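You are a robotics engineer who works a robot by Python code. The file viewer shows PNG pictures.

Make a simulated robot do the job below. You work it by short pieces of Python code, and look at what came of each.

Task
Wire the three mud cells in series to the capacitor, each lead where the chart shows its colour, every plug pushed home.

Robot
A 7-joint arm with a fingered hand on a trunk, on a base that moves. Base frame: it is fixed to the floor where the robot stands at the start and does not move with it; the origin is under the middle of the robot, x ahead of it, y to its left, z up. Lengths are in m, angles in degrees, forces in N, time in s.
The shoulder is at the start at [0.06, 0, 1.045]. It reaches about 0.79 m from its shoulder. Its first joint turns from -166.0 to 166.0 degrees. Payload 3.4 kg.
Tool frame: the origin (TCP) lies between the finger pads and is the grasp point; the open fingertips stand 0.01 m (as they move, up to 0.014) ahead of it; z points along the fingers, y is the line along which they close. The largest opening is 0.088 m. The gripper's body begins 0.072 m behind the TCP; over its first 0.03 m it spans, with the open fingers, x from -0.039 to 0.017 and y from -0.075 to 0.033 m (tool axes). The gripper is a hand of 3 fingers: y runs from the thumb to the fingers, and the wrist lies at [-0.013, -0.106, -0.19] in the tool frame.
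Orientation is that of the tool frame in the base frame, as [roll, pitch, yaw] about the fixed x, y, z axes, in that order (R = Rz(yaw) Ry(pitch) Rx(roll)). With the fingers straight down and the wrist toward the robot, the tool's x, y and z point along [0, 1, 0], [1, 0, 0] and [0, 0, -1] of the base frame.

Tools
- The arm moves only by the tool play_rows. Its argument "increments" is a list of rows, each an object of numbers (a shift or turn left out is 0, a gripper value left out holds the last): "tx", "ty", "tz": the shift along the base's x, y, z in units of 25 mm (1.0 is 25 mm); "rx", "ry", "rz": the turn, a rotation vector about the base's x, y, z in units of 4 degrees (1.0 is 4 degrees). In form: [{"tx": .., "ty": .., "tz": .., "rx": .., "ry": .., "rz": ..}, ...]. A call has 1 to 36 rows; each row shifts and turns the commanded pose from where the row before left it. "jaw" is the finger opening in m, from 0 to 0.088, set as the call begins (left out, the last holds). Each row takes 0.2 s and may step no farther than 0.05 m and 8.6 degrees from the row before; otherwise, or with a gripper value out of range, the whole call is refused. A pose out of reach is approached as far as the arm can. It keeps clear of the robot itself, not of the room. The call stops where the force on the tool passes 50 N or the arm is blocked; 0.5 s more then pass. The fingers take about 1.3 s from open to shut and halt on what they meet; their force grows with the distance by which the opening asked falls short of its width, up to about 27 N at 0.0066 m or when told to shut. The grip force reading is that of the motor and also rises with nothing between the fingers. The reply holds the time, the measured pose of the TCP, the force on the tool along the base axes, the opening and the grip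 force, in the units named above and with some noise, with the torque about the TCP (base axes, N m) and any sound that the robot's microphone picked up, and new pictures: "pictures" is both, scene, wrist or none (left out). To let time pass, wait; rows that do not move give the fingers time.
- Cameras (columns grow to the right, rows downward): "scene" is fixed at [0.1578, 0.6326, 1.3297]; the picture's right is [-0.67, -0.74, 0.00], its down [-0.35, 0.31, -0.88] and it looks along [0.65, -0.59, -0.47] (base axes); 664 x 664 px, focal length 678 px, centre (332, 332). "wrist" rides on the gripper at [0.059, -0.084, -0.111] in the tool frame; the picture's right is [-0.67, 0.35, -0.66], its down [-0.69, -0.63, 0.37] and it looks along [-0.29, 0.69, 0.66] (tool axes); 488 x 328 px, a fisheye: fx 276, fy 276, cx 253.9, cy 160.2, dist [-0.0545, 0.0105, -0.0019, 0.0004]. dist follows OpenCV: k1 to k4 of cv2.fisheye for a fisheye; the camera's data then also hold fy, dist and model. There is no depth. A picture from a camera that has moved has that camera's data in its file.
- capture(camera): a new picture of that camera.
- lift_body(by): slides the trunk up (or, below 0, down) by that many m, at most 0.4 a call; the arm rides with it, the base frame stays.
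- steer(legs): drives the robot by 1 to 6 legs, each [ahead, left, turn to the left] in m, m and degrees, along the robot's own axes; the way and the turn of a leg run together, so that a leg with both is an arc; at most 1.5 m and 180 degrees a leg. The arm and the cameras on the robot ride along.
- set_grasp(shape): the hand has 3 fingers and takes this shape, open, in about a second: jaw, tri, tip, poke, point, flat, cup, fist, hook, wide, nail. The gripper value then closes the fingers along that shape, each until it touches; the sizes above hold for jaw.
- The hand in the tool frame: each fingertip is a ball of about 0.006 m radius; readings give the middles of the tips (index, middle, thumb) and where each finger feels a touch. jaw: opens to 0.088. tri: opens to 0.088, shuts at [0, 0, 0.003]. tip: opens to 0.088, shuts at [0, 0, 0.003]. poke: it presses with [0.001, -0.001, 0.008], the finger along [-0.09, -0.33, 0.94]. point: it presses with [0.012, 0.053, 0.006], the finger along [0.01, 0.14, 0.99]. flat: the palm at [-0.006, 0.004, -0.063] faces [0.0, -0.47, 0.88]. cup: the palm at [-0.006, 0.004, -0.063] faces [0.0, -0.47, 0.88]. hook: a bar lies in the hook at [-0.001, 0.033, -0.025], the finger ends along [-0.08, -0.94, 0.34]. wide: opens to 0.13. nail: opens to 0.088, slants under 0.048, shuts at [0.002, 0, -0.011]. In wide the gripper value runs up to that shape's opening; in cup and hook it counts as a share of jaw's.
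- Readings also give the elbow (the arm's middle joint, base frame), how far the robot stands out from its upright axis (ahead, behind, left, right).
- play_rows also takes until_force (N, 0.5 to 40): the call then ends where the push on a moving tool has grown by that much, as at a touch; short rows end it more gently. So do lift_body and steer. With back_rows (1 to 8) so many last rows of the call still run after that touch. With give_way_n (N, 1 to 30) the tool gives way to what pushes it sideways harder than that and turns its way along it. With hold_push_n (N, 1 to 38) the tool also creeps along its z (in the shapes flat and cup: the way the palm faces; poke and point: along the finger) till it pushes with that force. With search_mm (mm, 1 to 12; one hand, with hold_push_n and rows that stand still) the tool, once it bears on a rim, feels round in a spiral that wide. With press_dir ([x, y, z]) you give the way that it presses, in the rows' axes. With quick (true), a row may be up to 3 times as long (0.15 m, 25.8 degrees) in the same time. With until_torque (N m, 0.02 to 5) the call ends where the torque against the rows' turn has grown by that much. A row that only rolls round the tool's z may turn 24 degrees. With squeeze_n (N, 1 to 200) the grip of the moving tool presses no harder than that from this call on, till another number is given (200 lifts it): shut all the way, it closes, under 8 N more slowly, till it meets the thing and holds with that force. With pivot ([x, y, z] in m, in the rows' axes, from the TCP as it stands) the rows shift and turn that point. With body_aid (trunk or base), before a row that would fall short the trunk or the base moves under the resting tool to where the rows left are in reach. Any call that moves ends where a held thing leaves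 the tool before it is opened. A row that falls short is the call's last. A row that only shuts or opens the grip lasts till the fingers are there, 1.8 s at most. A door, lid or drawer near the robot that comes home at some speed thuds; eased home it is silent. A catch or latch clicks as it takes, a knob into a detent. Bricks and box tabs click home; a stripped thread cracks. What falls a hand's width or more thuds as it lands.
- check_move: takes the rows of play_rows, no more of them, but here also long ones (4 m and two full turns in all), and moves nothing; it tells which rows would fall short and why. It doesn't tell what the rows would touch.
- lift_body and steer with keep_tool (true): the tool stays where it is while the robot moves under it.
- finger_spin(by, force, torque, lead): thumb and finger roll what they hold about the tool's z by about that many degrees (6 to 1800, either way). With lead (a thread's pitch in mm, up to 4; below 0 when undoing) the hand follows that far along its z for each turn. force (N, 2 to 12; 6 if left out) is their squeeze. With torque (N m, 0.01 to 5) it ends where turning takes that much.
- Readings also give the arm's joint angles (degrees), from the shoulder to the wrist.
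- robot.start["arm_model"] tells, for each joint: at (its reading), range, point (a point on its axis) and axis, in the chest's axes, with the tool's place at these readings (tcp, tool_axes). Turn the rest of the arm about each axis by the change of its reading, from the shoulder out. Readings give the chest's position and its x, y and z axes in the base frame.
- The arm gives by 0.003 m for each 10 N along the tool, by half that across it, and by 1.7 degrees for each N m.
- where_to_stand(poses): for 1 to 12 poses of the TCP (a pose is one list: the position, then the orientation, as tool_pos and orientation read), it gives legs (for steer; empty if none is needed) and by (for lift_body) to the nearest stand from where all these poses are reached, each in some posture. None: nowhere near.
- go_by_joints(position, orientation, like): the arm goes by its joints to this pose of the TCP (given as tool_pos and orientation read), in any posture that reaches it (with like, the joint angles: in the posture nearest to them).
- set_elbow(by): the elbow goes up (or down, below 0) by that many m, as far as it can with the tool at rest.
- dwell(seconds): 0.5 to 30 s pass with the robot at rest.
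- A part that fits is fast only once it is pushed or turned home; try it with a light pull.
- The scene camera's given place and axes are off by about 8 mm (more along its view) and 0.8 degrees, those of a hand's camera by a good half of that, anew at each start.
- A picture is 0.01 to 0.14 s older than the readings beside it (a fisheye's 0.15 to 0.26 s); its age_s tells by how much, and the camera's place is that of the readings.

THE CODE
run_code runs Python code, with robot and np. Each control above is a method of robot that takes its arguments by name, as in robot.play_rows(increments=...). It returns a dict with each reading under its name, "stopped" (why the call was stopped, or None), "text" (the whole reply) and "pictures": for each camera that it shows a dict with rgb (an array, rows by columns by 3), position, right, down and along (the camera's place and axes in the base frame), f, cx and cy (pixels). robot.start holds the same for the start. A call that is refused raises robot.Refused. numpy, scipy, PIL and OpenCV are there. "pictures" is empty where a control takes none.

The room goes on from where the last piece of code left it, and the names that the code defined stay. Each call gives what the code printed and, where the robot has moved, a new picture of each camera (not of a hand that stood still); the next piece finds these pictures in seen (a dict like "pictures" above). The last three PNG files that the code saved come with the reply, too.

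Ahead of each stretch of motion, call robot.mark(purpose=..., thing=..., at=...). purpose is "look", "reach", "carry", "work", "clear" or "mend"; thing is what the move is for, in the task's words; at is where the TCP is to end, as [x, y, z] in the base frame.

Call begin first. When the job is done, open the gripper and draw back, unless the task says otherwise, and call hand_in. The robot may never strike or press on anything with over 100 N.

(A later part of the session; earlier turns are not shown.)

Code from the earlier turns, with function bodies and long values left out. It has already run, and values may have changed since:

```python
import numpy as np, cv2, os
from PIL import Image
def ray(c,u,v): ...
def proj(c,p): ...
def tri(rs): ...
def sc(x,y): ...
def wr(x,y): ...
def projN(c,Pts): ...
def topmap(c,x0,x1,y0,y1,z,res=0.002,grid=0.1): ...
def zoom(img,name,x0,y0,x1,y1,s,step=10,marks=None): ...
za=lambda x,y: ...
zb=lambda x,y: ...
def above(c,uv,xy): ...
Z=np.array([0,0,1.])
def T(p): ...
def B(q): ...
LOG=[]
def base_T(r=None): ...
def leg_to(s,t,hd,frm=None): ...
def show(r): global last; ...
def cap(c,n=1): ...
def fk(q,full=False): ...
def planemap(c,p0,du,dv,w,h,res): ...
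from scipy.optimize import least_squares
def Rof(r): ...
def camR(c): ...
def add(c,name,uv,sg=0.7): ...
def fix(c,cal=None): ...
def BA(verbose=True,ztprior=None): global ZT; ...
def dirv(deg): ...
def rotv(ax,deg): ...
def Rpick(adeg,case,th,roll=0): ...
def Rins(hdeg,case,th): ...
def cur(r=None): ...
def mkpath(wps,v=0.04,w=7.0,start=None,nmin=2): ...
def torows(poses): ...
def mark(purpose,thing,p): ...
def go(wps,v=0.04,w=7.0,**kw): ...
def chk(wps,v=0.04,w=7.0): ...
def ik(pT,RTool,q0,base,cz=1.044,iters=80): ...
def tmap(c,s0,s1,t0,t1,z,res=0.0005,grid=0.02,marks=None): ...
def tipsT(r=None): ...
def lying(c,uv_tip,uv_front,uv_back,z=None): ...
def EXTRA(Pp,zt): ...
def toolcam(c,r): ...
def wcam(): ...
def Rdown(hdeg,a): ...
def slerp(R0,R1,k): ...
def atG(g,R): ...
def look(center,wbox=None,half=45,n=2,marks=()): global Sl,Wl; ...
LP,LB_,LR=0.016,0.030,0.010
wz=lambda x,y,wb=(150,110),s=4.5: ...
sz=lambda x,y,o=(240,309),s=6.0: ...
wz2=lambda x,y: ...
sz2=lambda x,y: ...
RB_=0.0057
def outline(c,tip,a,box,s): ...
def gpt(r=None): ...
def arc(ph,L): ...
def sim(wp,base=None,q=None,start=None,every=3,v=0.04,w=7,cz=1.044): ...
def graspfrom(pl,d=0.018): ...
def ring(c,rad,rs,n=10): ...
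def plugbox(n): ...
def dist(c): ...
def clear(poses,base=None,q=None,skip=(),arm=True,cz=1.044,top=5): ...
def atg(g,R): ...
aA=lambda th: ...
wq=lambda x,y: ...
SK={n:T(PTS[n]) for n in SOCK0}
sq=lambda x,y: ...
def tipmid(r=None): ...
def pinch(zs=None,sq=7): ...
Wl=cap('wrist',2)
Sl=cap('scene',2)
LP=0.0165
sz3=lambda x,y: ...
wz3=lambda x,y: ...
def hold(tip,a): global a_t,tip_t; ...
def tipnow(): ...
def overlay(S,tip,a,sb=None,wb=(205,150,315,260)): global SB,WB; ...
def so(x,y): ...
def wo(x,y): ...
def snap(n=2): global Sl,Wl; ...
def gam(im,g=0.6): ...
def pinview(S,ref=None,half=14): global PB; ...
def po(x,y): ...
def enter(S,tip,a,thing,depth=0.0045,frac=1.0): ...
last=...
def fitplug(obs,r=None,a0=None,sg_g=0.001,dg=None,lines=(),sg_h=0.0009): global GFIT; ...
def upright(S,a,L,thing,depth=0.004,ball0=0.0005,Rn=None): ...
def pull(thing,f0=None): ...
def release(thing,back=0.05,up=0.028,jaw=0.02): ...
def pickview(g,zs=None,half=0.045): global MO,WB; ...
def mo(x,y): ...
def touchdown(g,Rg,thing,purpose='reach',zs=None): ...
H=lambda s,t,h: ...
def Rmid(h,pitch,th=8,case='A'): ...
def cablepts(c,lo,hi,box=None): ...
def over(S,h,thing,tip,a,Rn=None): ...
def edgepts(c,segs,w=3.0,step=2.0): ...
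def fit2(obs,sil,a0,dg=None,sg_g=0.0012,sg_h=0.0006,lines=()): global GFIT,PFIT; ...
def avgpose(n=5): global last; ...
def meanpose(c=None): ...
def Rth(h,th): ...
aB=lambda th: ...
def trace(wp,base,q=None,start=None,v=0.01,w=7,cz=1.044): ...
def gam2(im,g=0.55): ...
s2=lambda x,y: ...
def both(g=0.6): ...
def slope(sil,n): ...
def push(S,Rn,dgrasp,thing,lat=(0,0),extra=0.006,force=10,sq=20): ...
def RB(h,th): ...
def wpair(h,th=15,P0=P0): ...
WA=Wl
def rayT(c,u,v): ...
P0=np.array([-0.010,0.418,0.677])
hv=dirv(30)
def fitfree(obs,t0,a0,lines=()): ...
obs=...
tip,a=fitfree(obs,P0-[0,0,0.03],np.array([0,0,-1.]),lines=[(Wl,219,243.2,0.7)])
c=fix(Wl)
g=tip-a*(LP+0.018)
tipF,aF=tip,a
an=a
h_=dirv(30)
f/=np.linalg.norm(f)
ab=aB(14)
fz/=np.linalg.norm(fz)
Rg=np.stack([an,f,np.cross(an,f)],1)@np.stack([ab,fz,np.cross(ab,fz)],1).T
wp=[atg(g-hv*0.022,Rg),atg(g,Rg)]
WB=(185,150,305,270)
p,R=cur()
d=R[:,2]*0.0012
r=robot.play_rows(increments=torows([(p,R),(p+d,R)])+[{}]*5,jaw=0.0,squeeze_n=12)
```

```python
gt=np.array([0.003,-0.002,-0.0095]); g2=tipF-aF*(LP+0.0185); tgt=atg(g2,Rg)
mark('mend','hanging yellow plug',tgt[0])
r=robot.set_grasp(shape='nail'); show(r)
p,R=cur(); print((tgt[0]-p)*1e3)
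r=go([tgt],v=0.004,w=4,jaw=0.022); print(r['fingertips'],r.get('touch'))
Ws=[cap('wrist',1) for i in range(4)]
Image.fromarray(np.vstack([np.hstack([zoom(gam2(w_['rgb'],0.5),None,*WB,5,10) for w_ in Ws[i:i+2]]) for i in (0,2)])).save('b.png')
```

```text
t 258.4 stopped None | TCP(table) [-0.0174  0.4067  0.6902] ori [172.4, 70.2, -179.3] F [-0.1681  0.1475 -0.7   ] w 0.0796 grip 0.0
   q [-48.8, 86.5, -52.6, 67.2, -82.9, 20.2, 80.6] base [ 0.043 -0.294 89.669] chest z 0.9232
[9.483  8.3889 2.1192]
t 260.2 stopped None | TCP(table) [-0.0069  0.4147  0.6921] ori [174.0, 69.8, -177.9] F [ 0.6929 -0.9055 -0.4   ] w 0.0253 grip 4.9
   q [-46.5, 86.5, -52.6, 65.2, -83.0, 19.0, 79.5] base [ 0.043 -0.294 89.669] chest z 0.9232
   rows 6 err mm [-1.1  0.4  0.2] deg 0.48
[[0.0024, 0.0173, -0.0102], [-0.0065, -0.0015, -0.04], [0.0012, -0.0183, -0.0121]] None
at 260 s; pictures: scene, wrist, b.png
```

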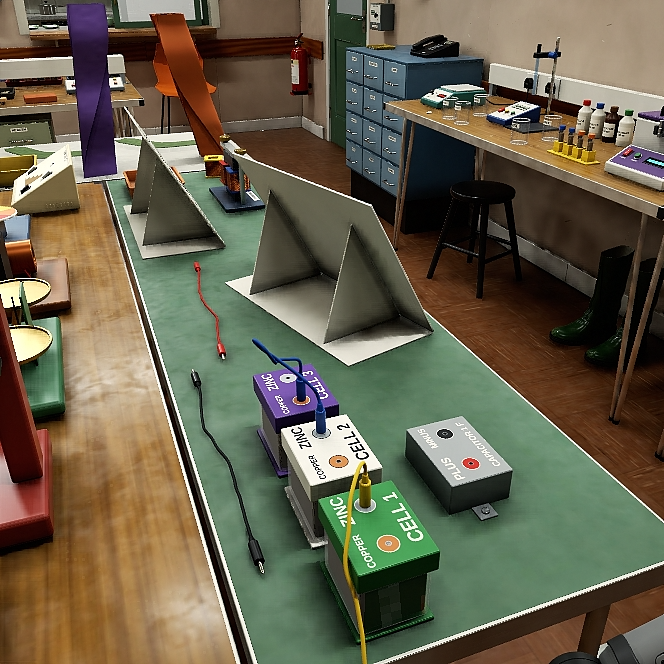

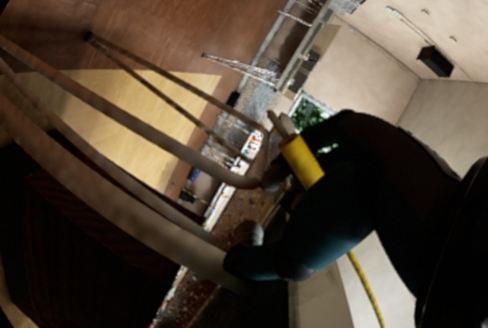

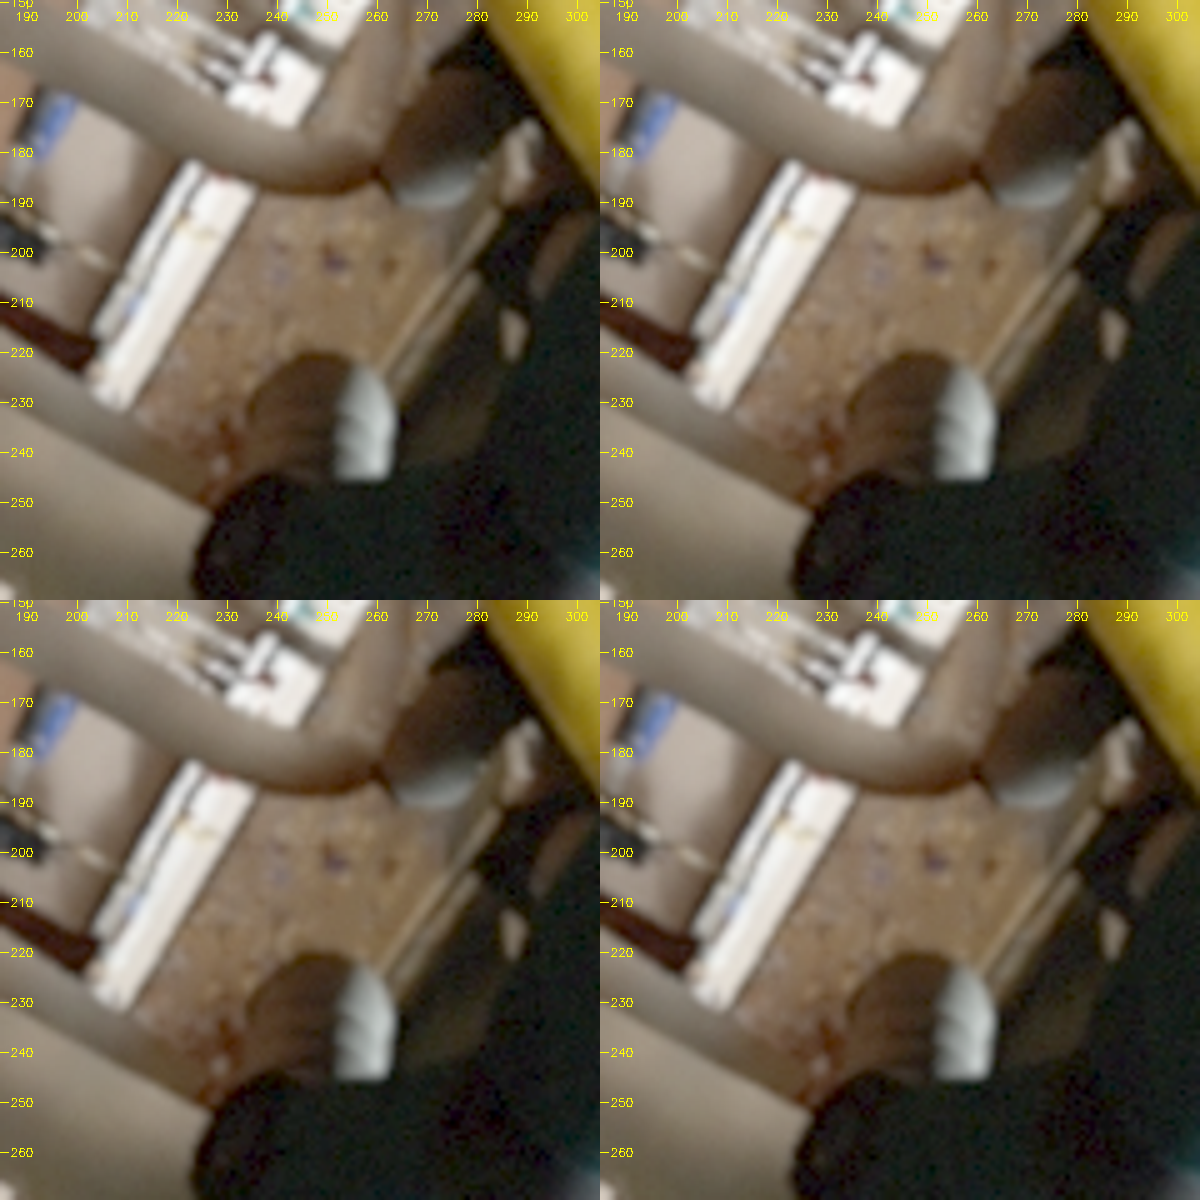

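```python
snap(3); Image.fromarray(zoom(gam2(Wl['rgb'],0.4),None,200,90,400,328,4,20)).save('b.png')
r=robot.dwell(seconds=0.5); show(r); print(r['fingertips'],r.get('touch'))
```

```text
t 260.8 stopped None | TCP(table) [-0.0068  0.4144  0.6918] ori [174.0, 69.8, -177.9] F [ 0.4288 -0.2572  0.6   ] w 0.0232 grip 0.0
   q [-46.5, 86.6, -52.7, 65.3, -83.0, 19.0, 79.6] base [ 0.043 -0.294 89.669] chest z 0.9232
[[0.0024, 0.0173, -0.0102], [-0.0071, -0.0028, -0.0395], [0.0005, -0.0181, -0.0124]] None
at 261 s; pictures: scene, wrist, b.png
```

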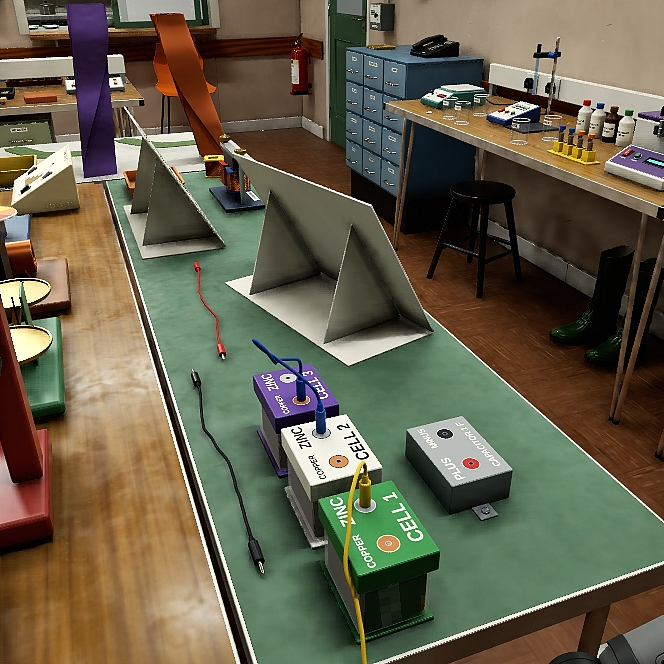

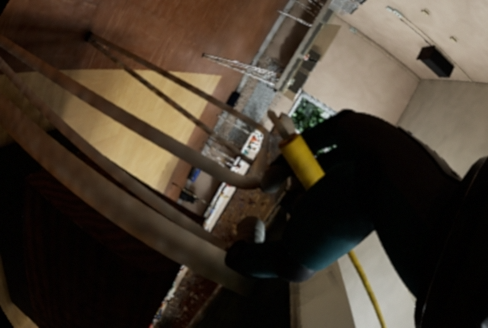

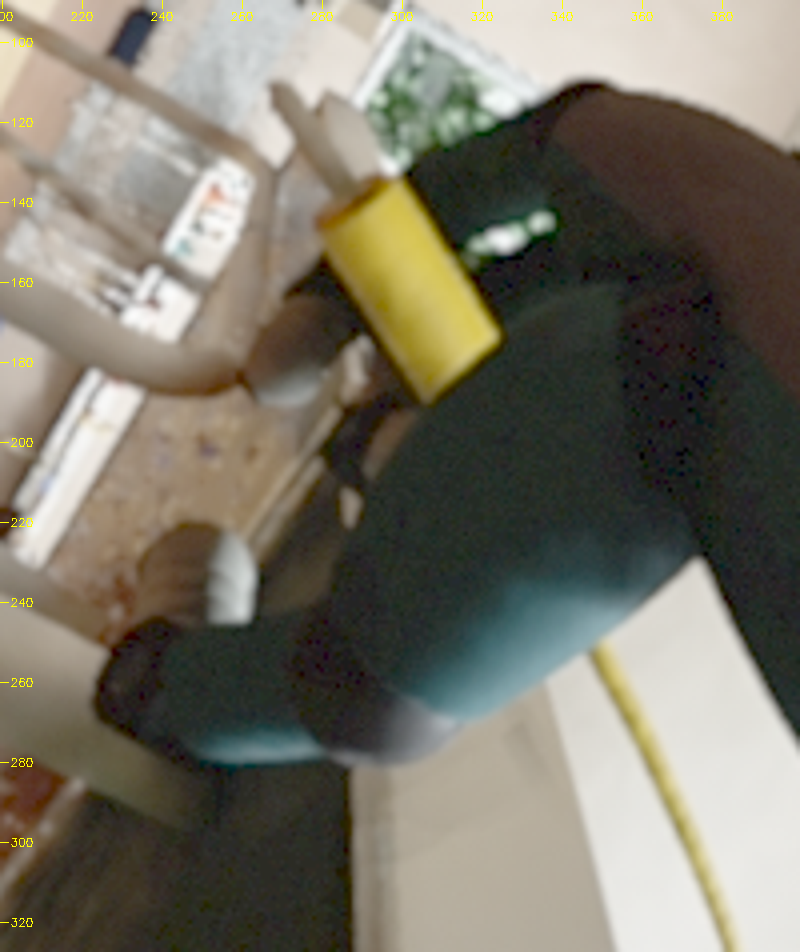

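```python
p,R=cur(); pb=p-hv*0.06
mark('mend','hanging yellow plug',pb)
r=robot.set_grasp(shape='jaw'); show(r)
r=go([(pb,R)],v=0.02,w=4)
W4=cap('wrist',1)
r=robot.set_grasp(shape='nail'); show(r)
snap(2); Image.fromarray(np.hstack([zoom(gam2(w_['rgb'],0.5),None,160,150,310,300,5,10) for w_ in (W4,Wl)])).save('b.png')
```

```text
t 261.7 stopped None | TCP(table) [-0.0068  0.4145  0.6919] ori [174.0, 69.8, -177.9] F [-0.1887  0.463  -0.1   ] w 0.0828 grip 0.0
   q [-46.5, 86.6, -52.7, 65.3, -83.0, 19.0, 79.6] base [ 0.043 -0.294 89.669] chest z 0.9232
t 263.5 stopped None | TCP(table) [-0.0602  0.3862  0.6934] ori [173.8, 69.9, -177.9] F [-0.1063 -0.7992 -0.3   ] w 0.0867 grip 0.0
   q [-53.0, 82.6, -47.7, 69.4, -78.1, 25.0, 73.0] base [ 0.043 -0.294 89.669] chest z 0.9232
   rows 6 err mm [ 1.5 -1.7 -1.6] deg 0.22
t 264.6 stopped None | TCP(table) [-0.0602  0.3863  0.6935] ori [174.0, 69.9, -177.9] F [ 0.2435 -0.3327  0.1   ] w 0.0831 grip 0.0
   q [-53.0, 82.6, -47.7, 69.3, -78.1, 25.0, 73.0] base [ 0.043 -0.294 89.669] chest z 0.9232
at 265 s; pictures: scene, wrist, b.png
```

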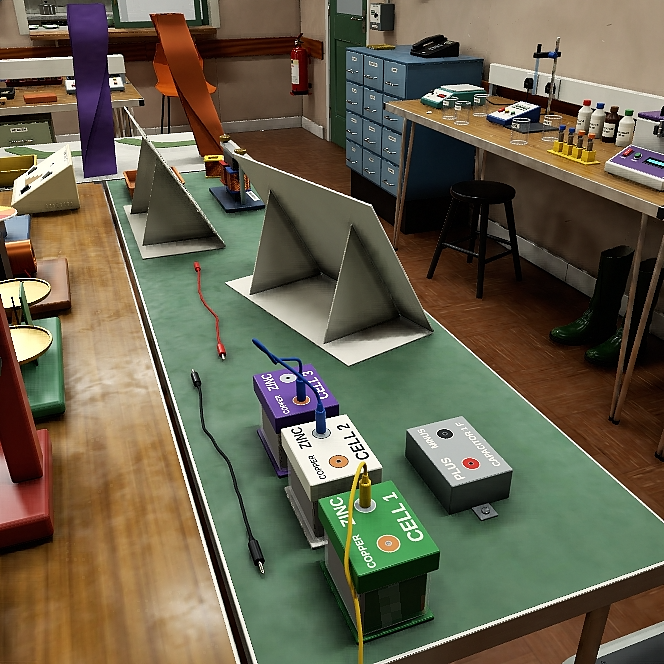

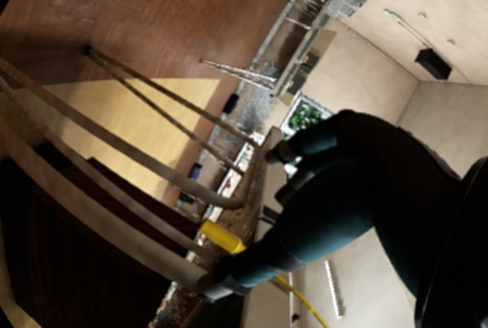

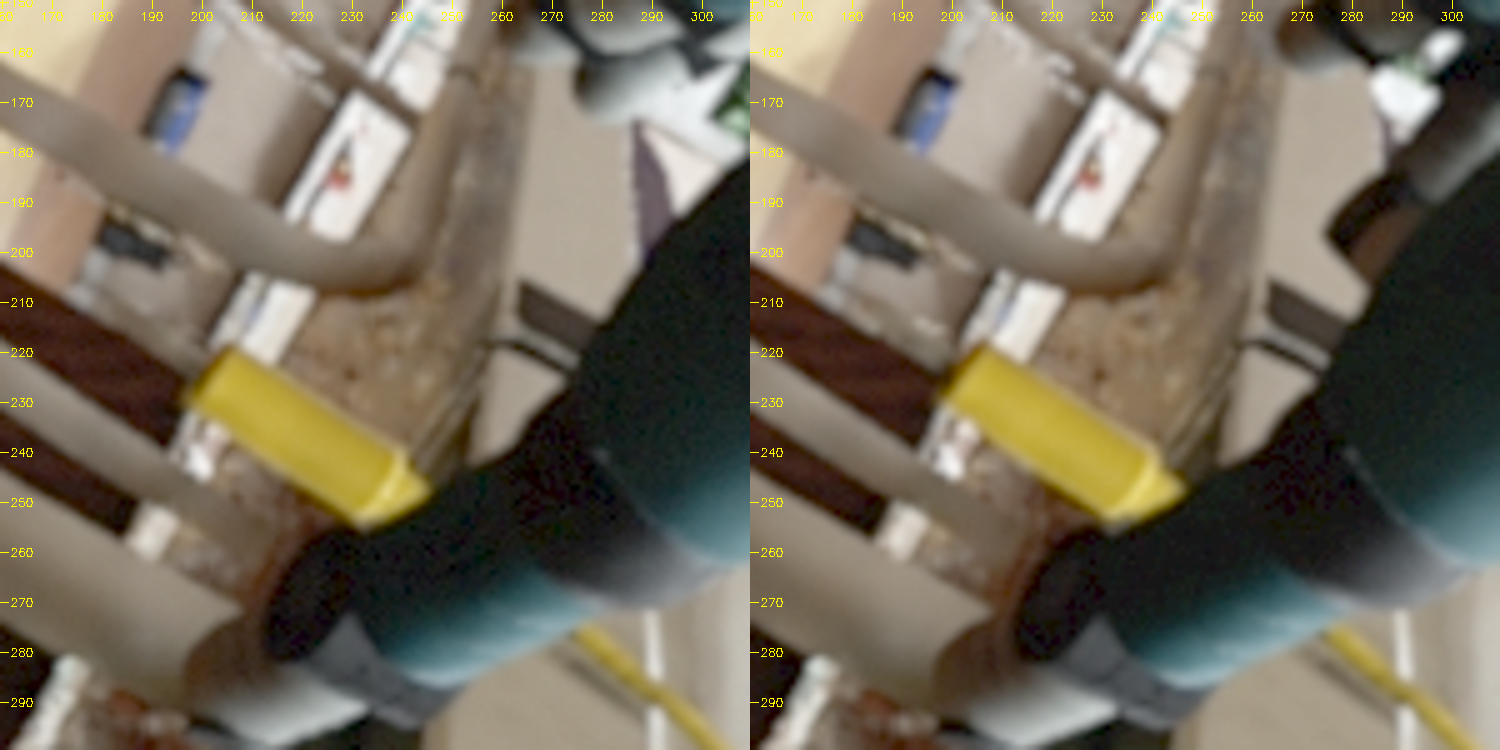

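```python
snap(3); WB=(165,185,275,285); Image.fromarray(np.hstack([outline(Wl,tipF,aF,WB,7),zoom(gam2(Wl['rgb'],0.5),None,*WB,7,10)])).save('a.png'); WC1=Wl
```

```text
at 265 s; pictures: a.png
```

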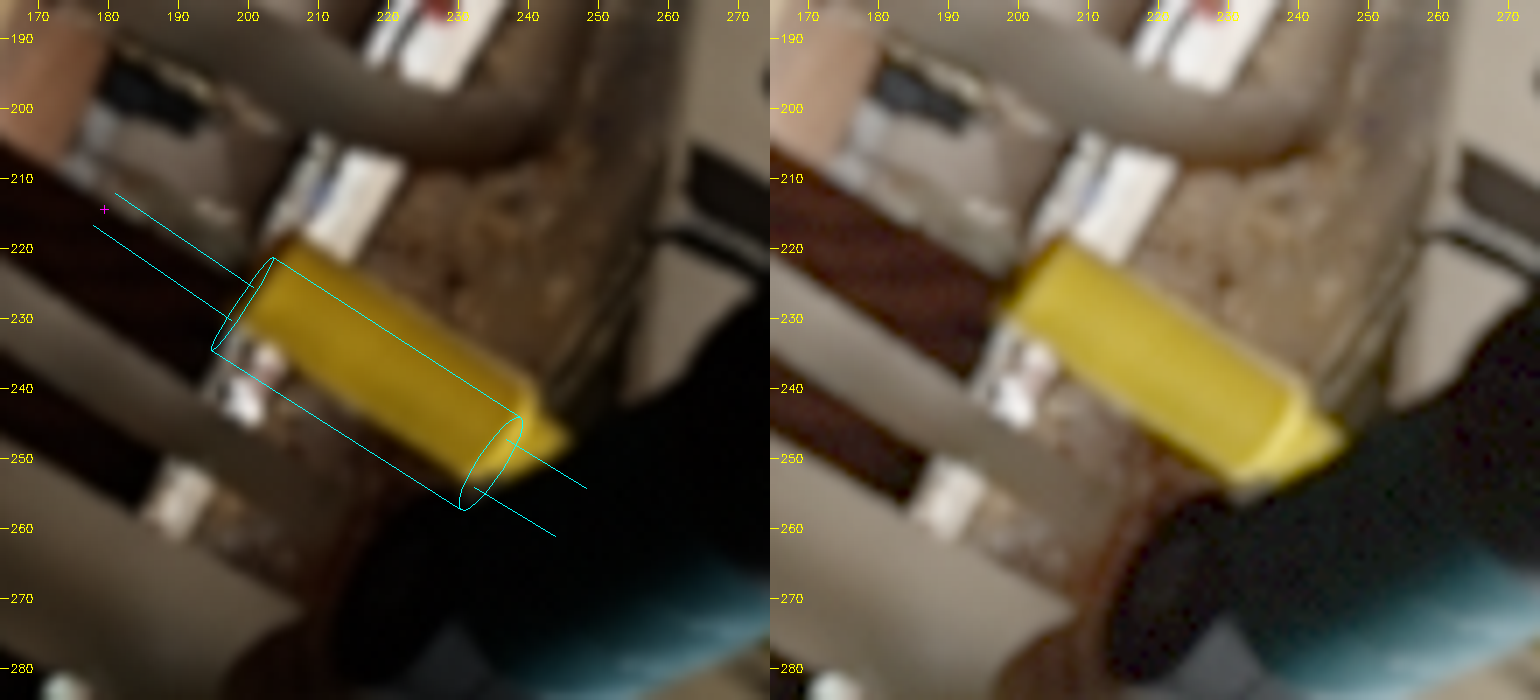

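```python
obs=[(Wl,LP,201.8,224.3,0.7),(Wl,LP+LB_,236.3,246.8,0.7),(Wl,0,181.0,210.0,1.5)]
c=fix(Wl); o,d=rayT(c,*((np.array([201.8,224.3])+[236.3,246.8])/2)); gm=tipF-aF*(LP+0.015); gn=o+d*((gm-o)@d); print((gn-gm)*1e3,Rg.T@(gn-gm)*1e3)
tipF=tipF+(gn-gm)
gt=np.array([0.003,-0.002,-0.0075]); g2=tipF-aF*(LP+0.0185); tgt=atg(g2,Rg)
mark('reach','hanging yellow plug',tgt[0])
r=go([atg(g2-hv*0.025,Rg),tgt],v=0.009,w=4,jaw=0.022); print(r['fingertips'],r.get('touch'))
snap(3); WB=(195,140,305,250); Image.fromarray(np.hstack([outline(Wl,tipF,aF,WB,7),zoom(gam2(Wl['rgb'],0.5),None,*WB,7,10)])).save('a.png')
```

```text
[-2.72    1.8114 -0.0241] [ 0.6222  2.9253 -1.3173]
t 267.0 stopped None | TCP(table) [-0.0105  0.4153  0.692 ] ori [173.1, 70.3, -178.7] F [1.2622 0.0824 0.4   ] w 0.0225 grip 0.0
   q [-46.5, 86.8, -52.1, 64.4, -81.9, 20.2, 78.2] base [ 0.043 -0.294 89.669] chest z 0.9231
   rows 9 err mm [-1.8  0.7  1. ] deg 0.13
[[0.0019, 0.0167, -0.01], [-0.007, -0.0026, -0.04], [0.0018, -0.0171, -0.0115]] None
at 267 s; pictures: scene, wrist, a.png
```

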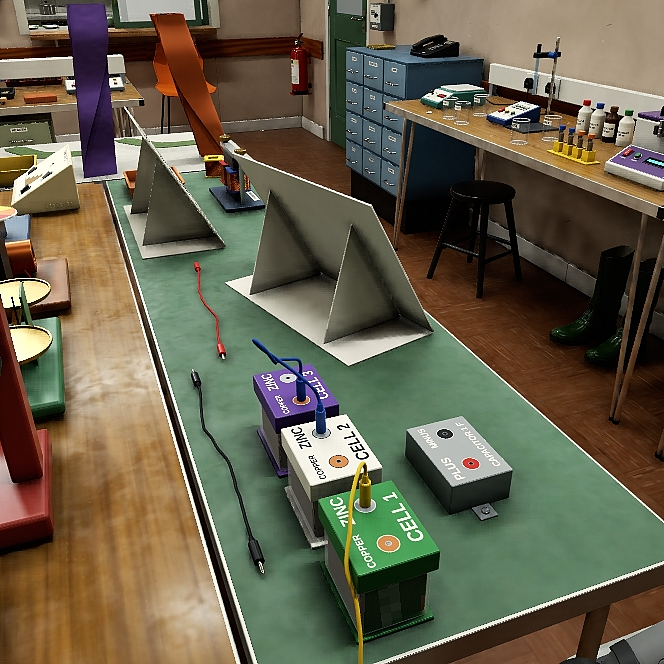

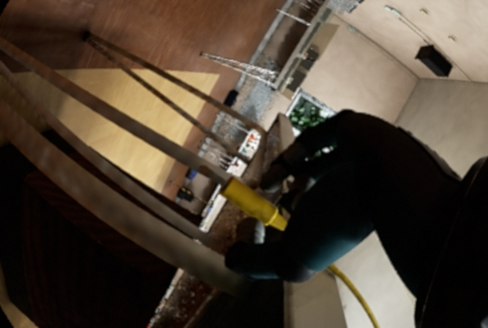

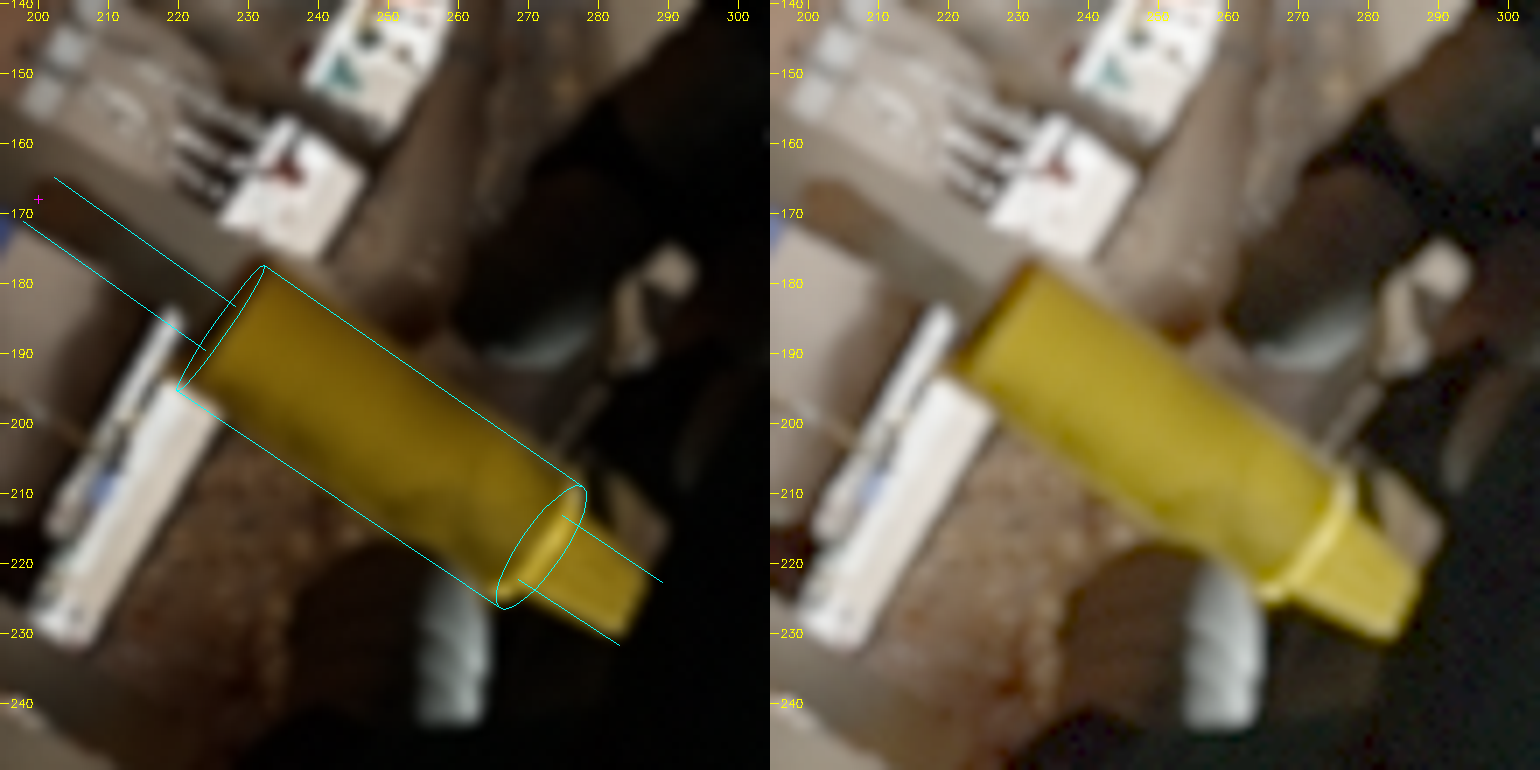

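```python
def axis_tool(c,segU,segL,show_=True):
    "plane through camera and plug axis, and distance from the apparent width (tool frame)"
    wc=wcam(); N=[]
    for sg in (segU,segL):
        D=np.array([ray(wc,s_[1],s_[2])[1] for s_ in edgepts(c,sg)]); n=np.linalg.svd(D)[2][-1]; N.append((n,D))
    n0,n1=N[0][0],N[1][0]; 
    dm=N[1][1].mean(0); n0=n0*np.sign(n0@dm)
    ang=np.arcsin(N[1][1]@n0).mean()
    return n0,ang,N
wc=wcam()
def info(c,segU,segL,name):
    n0,ang,N=axis_tool(c,segU,segL); dist_=RB_/np.sin(ang/2)
    gref=np.array([0.003,-0.002,-0.011]); v=gref-wc['position']
    print(name,'width deg',np.degrees(ang).round(2),'dist',round(dist_,4),'offset of axis from g along n',round((RB_-v@n0)*1e3,2),'n',n0,'|v|',np.linalg.norm(v).round(4))
info(Wl,[((238,180.5),(272,205),RB_)],[((226,197.5),(248,213),RB_)],'now')
WBo=WB; WB=(205,150,315,260)
for i,(w_,s_,r_) in enumerate(LOG):
    if r_['t']==230.4: info(w_,[(wo(1000,185),wo(1190,385),RB_)],[(wo(890,285),wo(965,355),RB_)],'230'); break
for i,(w_,s_,r_) in enumerate(LOG):
    if r_['t']==198.8: info(w_,[(wo(960,252),wo(1235,340),RB_)],[(wo(905,385),wo(935,397),RB_),(wo(1130,457),wo(1225,482),RB_)],'198'); break
for i,(w_,s_,r_) in enumerate(LOG):
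    if r_['t']==177.4: info(w_,[(wo(985,230),wo(1240,375),RB_)],[(wo(900,335),wo(965,372),RB_),(wo(1135,467),wo(1195,502),RB_)],'177'); break
WB=WBo
```

```text
now width deg 4.61 dist 0.1417 offset of axis from g along n 0.54 n [-0.1612 -0.782   0.6021] |v| 0.1436
230 width deg 4.61 dist 0.1418 offset of axis from g along n -0.3 n [ 0.0549 -0.7232  0.6884] |v| 0.1436
198 width deg 4.67 dist 0.1399 offset of axis from g along n -0.48 n [-0.4188 -0.7821  0.4614] |v| 0.1436
177 width deg 4.48 dist 0.1457 offset of axis from g along n -0.45 n [-0.2012 -0.7827  0.589 ] |v| 0.1436
at 267 s; pictures: none, as the robot has not moved
```

```python
r=robot.play_rows(increments=[{}]*2,jaw=0.0115,squeeze_n=7); show(r); print(r['fingertips'],r.get('touch'))
import time; time.sleep(0.3); W5=cap('wrist',2)
n0,ang,N=axis_tool(W5,[((240,182),(272,205),RB_)],[((226,197.5),(238,206),RB_)])
off=(RB_-(np.array([0.003,-0.002,-0.011])-wc['position'])@n0)*1e3; print('offset',off,np.degrees(ang))
Image.fromarray(zoom(gam2(W5['rgb'],0.5),None,*WB,7,10)).save('a.png')
```

```text
t 268.6 stopped None | TCP(table) [-0.0106  0.4152  0.692 ] ori [173.1, 70.3, -178.7] F [-0.3362  0.295  -0.2   ] w 0.0111 grip 0.0
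   q [-46.5, 86.8, -52.1, 64.4, -81.9, 20.2, 78.2] base [ 0.043 -0.294 89.669] chest z 0.9232
[[0.0024, 0.0097, -0.0108], [-0.008, -0.0032, -0.0412], [0.0019, -0.0121, -0.0117]] None
offset 0.06428975364829431 4.48190332874016
at 269 s; pictures: scene, wrist, a.png
```

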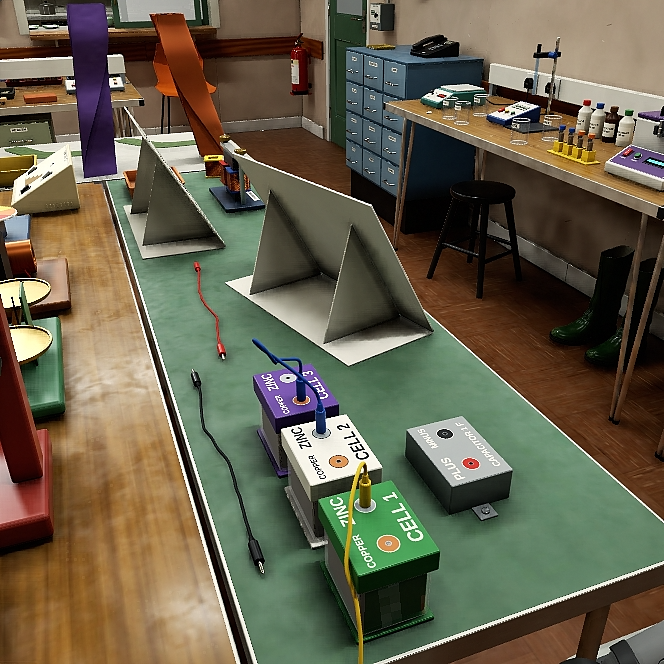

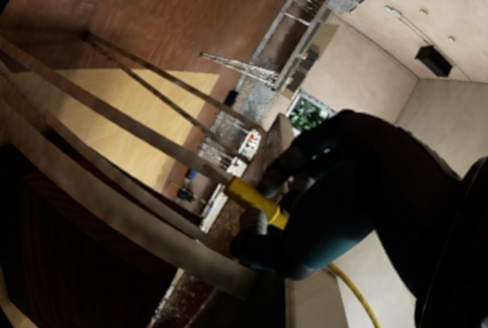

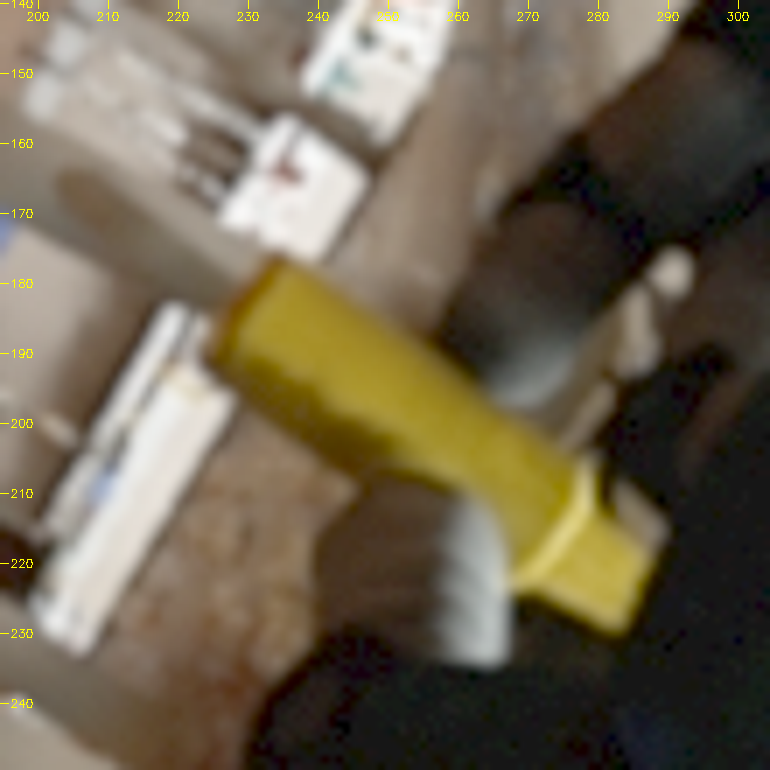

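```python
r=robot.play_rows(increments=[{}]*5,jaw=0.0,squeeze_n=7); show(r); print(r['fingertips'],r.get('touch'))
snap(2); Image.fromarray(zoom(gam2(Wl['rgb'],0.5),None,*WB,7,10)).save('a.png')
info(Wl,[((242,183),(272,205),RB_)],[((227,197.5),(238,206),RB_)],'shut')
```

```text
t 270.8 stopped None | TCP(table) [-0.0106  0.4152  0.692 ] ori [173.1, 70.3, -178.7] F [0.0549 0.1303 0.9   ] w 0.0083 grip 6.9
   q [-46.5, 86.8, -52.1, 64.4, -81.9, 20.2, 78.2] base [ 0.043 -0.294 89.669] chest z 0.9232
[[0.0024, 0.0097, -0.0108], [-0.0074, -0.0029, -0.0479], [0.0017, -0.0098, -0.0113]] [[0.0011, 0.0053, -0.0089], None, [0.0007, -0.0053, -0.009]]
shut width deg 4.4 dist 0.1485 offset of axis from g along n -0.28 n [-0.1462 -0.7758  0.6138] |v| 0.1436
at 271 s; pictures: scene, wrist, a.png
```

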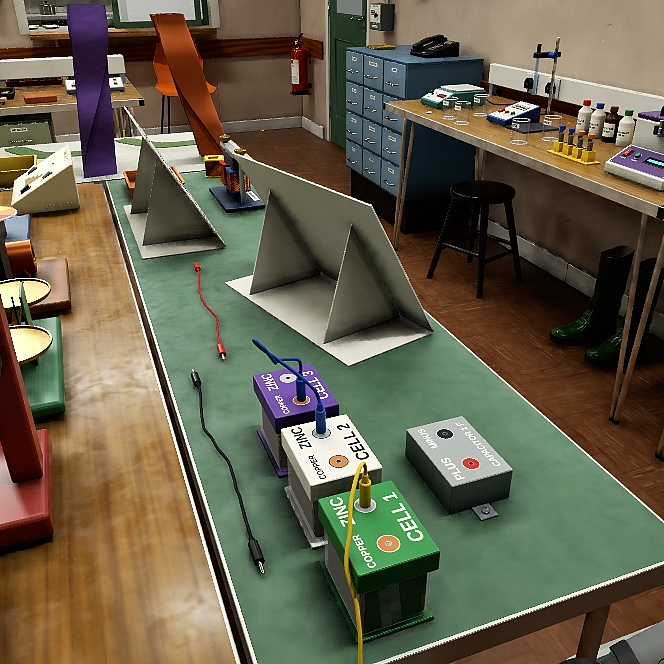

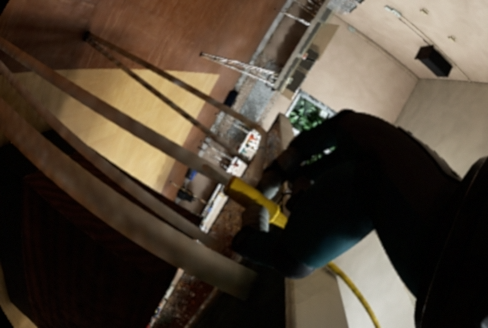

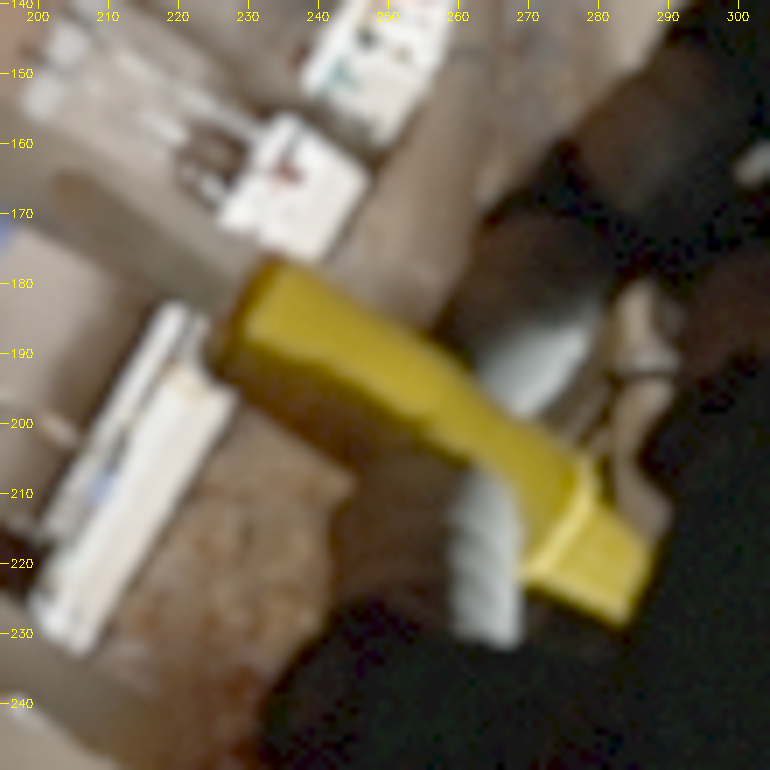

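```python
gt=np.array([0.002,0.0,-0.009]); p,R=cur(); g=p+R@gt; S=SK['c2cu']
def carry(hf,thm=20,thf=15):
    return [atg(g+[-0.022,-0.008,0.035],RB(30,19)),atg([-0.052,0.375,0.81],RB(30,19)),atg([-0.035,0.335,0.90],RB(35,thm)),atg([0.04,0.295,0.925],RB((35+hf)/2,thm)),atg([0.13,0.305,0.915],RB(hf,(thm+thf)/2)),atg(S+[-0.003,-0.008,0.048],RB(hf,thf))]
cz=last['chest position'][2]
for hf,thm in ((60,20),(68,20),(60,35),(75,40)):
    wp=carry(hf,thm); print(hf,thm); q=trace(wp+[atg(S+[0,0,0.017],RB(hf,15))],base_T(),cz=cz,v=0.03); clear(mkpath(wp+[atg(S+[0,0,0.017],RB(hf,15))],0.03),cz=cz,top=6); chk(wp+[atg(S+[0,0,0.017],RB(hf,15))],0.03)
```

```text
60 20
   err 0.0002 end [  75.   74.   81.  102. -164.   16.   10.] min [ -71.   10.  -64.   66. -164.   12.   10.] max [ 82.  87.  84. 121. -78.  28.  89.] maxstep 69.0
clear: [(('fing', 'c2'), 7, 19), (('fing', 'c1'), 9, 19), (('fing', 'p_c1zn'), 9, 17), (('thumb', 'c2'), 10, 19), (('palm', 'c1'), 12, 19), (('cam', 'cap'), 15, 19)] ik err 0.0002 q [  75.   74.   81.  102. -164.   16.   10.]
19 every row is in reach
fingertips at the last pose, as now bent (base frame): [[0.589, 0.224, 0.873], [0.57, 0.193, 0.892], [0.6, 0.207, 0.874]]
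68 20
   err 0.0001 end [  76.   74.   80.   99. -164.    3.    8.] min [ -70.   13.  -63.   66. -164.    2.    8.] max [ 84.  87.  86. 121. -78.  26.  90.] maxstep 91.0
clear: [(('fing', 'c2'), 7, 19), (('fing', 'c1'), 9, 19), (('fing', 'p_c1zn'), 9, 17), (('thumb', 'c2'), 10, 19), (('thumb', 'p_c2zn'), 13, 19), (('palm', 'c1'), 13, 19)] ik err 0.0001 q [  76.   74.   80.   99. -164.    3.    8.]
19 every row is in reach
fingertips at the last pose, as now bent (base frame): [[0.588, 0.222, 0.872], [0.574, 0.19, 0.892], [0.602, 0.208, 0.874]]
60 35
   err 0.0001 end [-29.  55. -65. 102. -32. -63. -16.] min [-73.  28. -83.  66. -83. -63. -16.] max [-29.  87. -44. 116. -32.  21.  80.] maxstep 20.0
clear: [(('fing', 'c2'), 7, 19), (('fing', 'c1'), 9, 19), (('fing', 'p_c1zn'), 9, 17), (('thumb', 'c2'), 10, 19), (('palm', 'c1'), 12, 19), (('cam', 'cap'), 15, 19)] ik err 0.0001 q [-29.  55. -65. 102. -32. -63. -16.]
19 every row is in reach
fingertips at the last pose, as now bent (base frame): [[0.589, 0.224, 0.872], [0.571, 0.193, 0.892], [0.6, 0.207, 0.874]]
75 40
   err 0.0002 end [  77.   94.   95.   94.  -72.   18. -103.] min [ -58.   12.  -53.   66.  -83.    3. -103.] max [ 83.  94.  97. 111. -59.  22.  80.] maxstep 73.0
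clear: [(('fing', 'c2'), 7, 20), (('fing', 'c1'), 9, 20), (('thumb', 'p_c2zn'), 10, 20), (('thumb', 'c2'), 10, 20), (('fing', 'p_c1zn'), 11, 20), (('palm', 'c2'), 13, 20)] ik err 0.0002 q [  77.   94.   95.   94.  -72.   18. -103.]
20 every row is in reach
fingertips at the last pose, as now bent (base frame): [[0.587, 0.221, 0.872], [0.578, 0.187, 0.891], [0.603, 0.209, 0.873]]
at 271 s; pictures: scene, wrist
```

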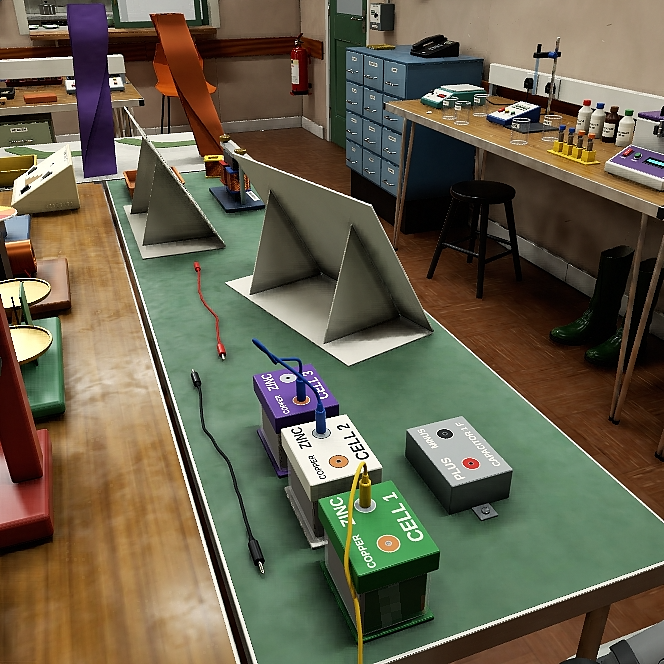

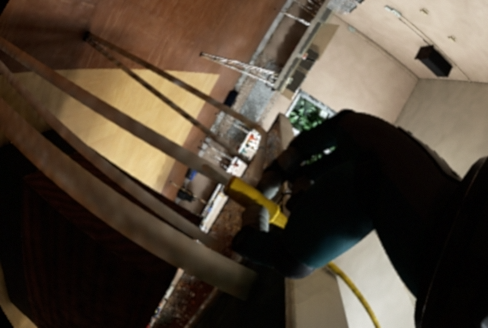

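```python
wp=carry(62,35); wp[-1]=atg(S+[-0.002,-0.004,0.045],RB(62,15))
mark('carry','second yellow plug to cell 2 copper socket',wp[-1][0])
r=go(wp,v=0.026,w=6); print(r['fingertips'],r.get('touch'))
snap(2); u,v=proj(fix(Sl),B(S)); SB=(int(u)-30,int(v)-48,int(u)+30,int(v)+12); WB=(175,130,295,250); both()
```

```text
t 275.4 stopped None | TCP(table) [0.1827 0.3581 0.8995] ori [179.3, 75.1, -140.6] F [-0.5591  0.3121 -0.2   ] w 0.007 grip 7.4
   q [-29.0, 51.8, -66.6, 101.4, -38.0, -63.4, -13.3] base [ 0.043 -0.294 89.669] chest z 0.9242
   rows 21 err mm [-0.6  0.7  0.1] deg 0.32
[[0.0032, 0.0087, -0.0104], [-0.0067, -0.0026, -0.0501], [0.0017, -0.0098, -0.0113]] [[0.0021, 0.0052, -0.0101], None, [0.0016, -0.0049, -0.0096]]
at 276 s; pictures: scene, wrist, a.png
```

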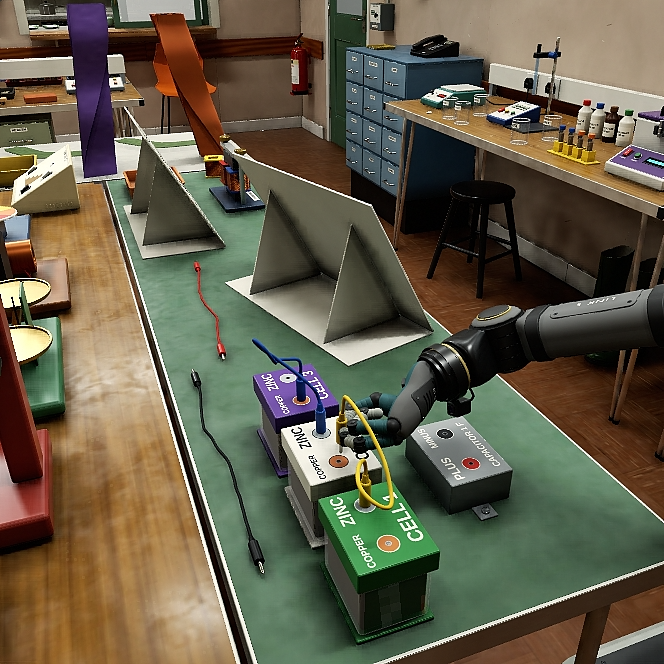

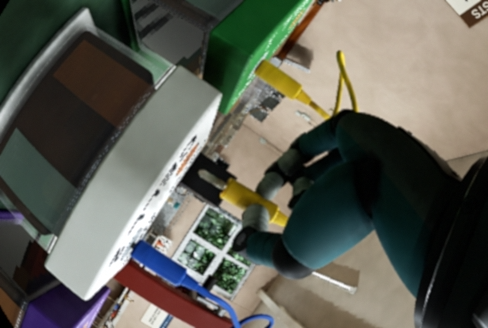

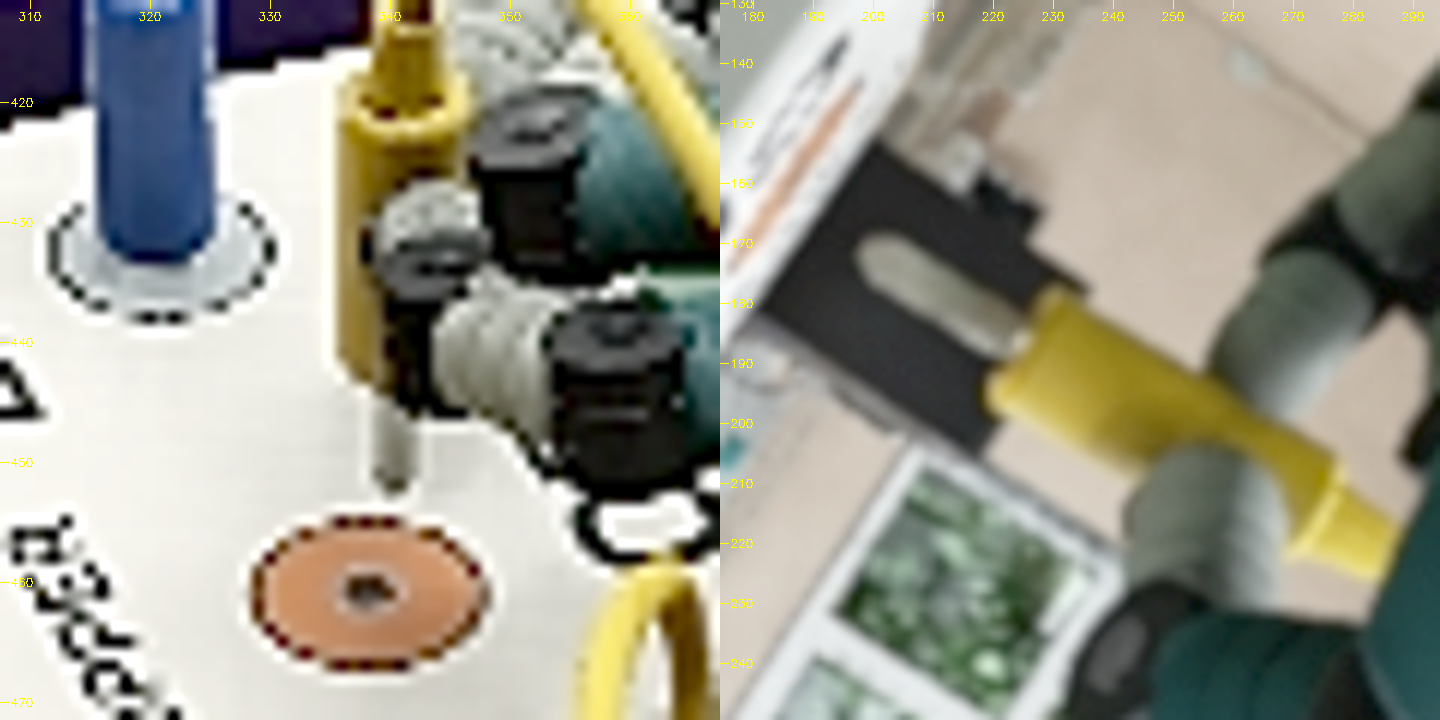

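```python
print(SB,proj(fix(Sl),B(S)),so(369,591),proj(fix(Wl),B(S)),wo(794,174))
obs=[(Sl,0.002,*so(395,473),0.35),(Sl,LP+LB_,*so(405,102),0.6),(Wl,0.002,*wo(880,256),0.6),(Wl,LP,*wo(1022,345),0.8),(Wl,LP+LB_,*wo(1305,503),1.0)]
segs=[(wo(1100,313),wo(1325,450),RB_),(wo(1005,412),wo(1130,475),RB_)]
sil=edgepts(Wl,segs)
tip,a=fit2(obs,sil,a0=np.array([0.0,0.0,-1.]),sg_g=0.002); print('ball-S',((tip-a*0.002-S)*1e3).round(1))
def feed(S,tip,a,thing,segs,depth=0.007,maxlat=0.006):
    n0=len(edgepts(Wl,segs[:1])); s0=slope(edgepts(Wl,segs[:1]),n0)
    W2=cap('wrist',1); s1=slope(edgepts(W2,segs[:1]),n0); print('edge slope',s0,s1)
    d=S+[0,0,0.0022]-(tip-a*0.002)
    if not(abs(s1-s0)<1.0 and np.linalg.norm(d[:2])<maxlat and -a[2]>0.93): print('not fed',d); return
    p,R=cur(); e=d+a*depth
    mark('work',thing,p+e)
    r=robot.play_rows(increments=torows([(p,R),(p+d*[.6,.6,.3],R),(p+d*[1,1,.65],R),(p+d*[1,1,.9],R),(p+d,R),(p+d+a*0.002,R),(p+d+a*0.0045,R),(p+e,R),(p+e,R)]),until_force=3); show(r); print((gpt()-S)*1e3)
    snap(1); both(); return r
r=feed(S,tip,a,'second yellow plug into cell 2 copper socket',segs)
```

```text
(308, 412, 368, 472) [338.2934 460.9029] (338.25, 460.75) [186.2869 163.8266] (186.83333333333334, 158.5)
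tip [0.1813 0.3513 0.8639] +- [0.5 0.5 0.5] axis [ 0.0677 -0.014  -0.9976] tilt 4.0 tool axis [ 0.9587 -0.0696  0.2756] grasp 0.0367 dh [ 1.1  0.4  1.1 -0.2] 
res [ 0.8  1.8 -0.1 -0.6  0.2  0.3  0.3 -0.6  0.7  0.6 -0.1 -1.9  0.  -0.   1.8  0.6  1.8 -0.5  0.2  0.4  0.6  0.5  0.3  0.5  0.5  0.5  0.2  0.1  0.1 -0.  -1.
 -1.4 -2.3 -0.7 -0.1  0.5  0.6  0.3  0.3  0.3  3.5 -2.1 -1.4 -1.  -0.9 -0.1  0.1  0.4  0.4  0.1  0.4 -0. ]
ball-S [ 1.3 -3.3 10.9]
edge slope 30.654480614798562 30.649826188999324
t 277.6 stopped None | TCP(table) [0.1804 0.3604 0.8861] ori [179.3, 75.1, -140.7] F [0.367  0.6894 2.8   ] w 0.007 grip 7.0
   q [-28.1, 53.5, -64.8, 101.2, -35.7, -63.7, -14.8] base [ 0.043 -0.294 89.669] chest z 0.9242
[-4.9269 -4.3599 31.4526]
at 278 s; pictures: scene, wrist, a.png
```

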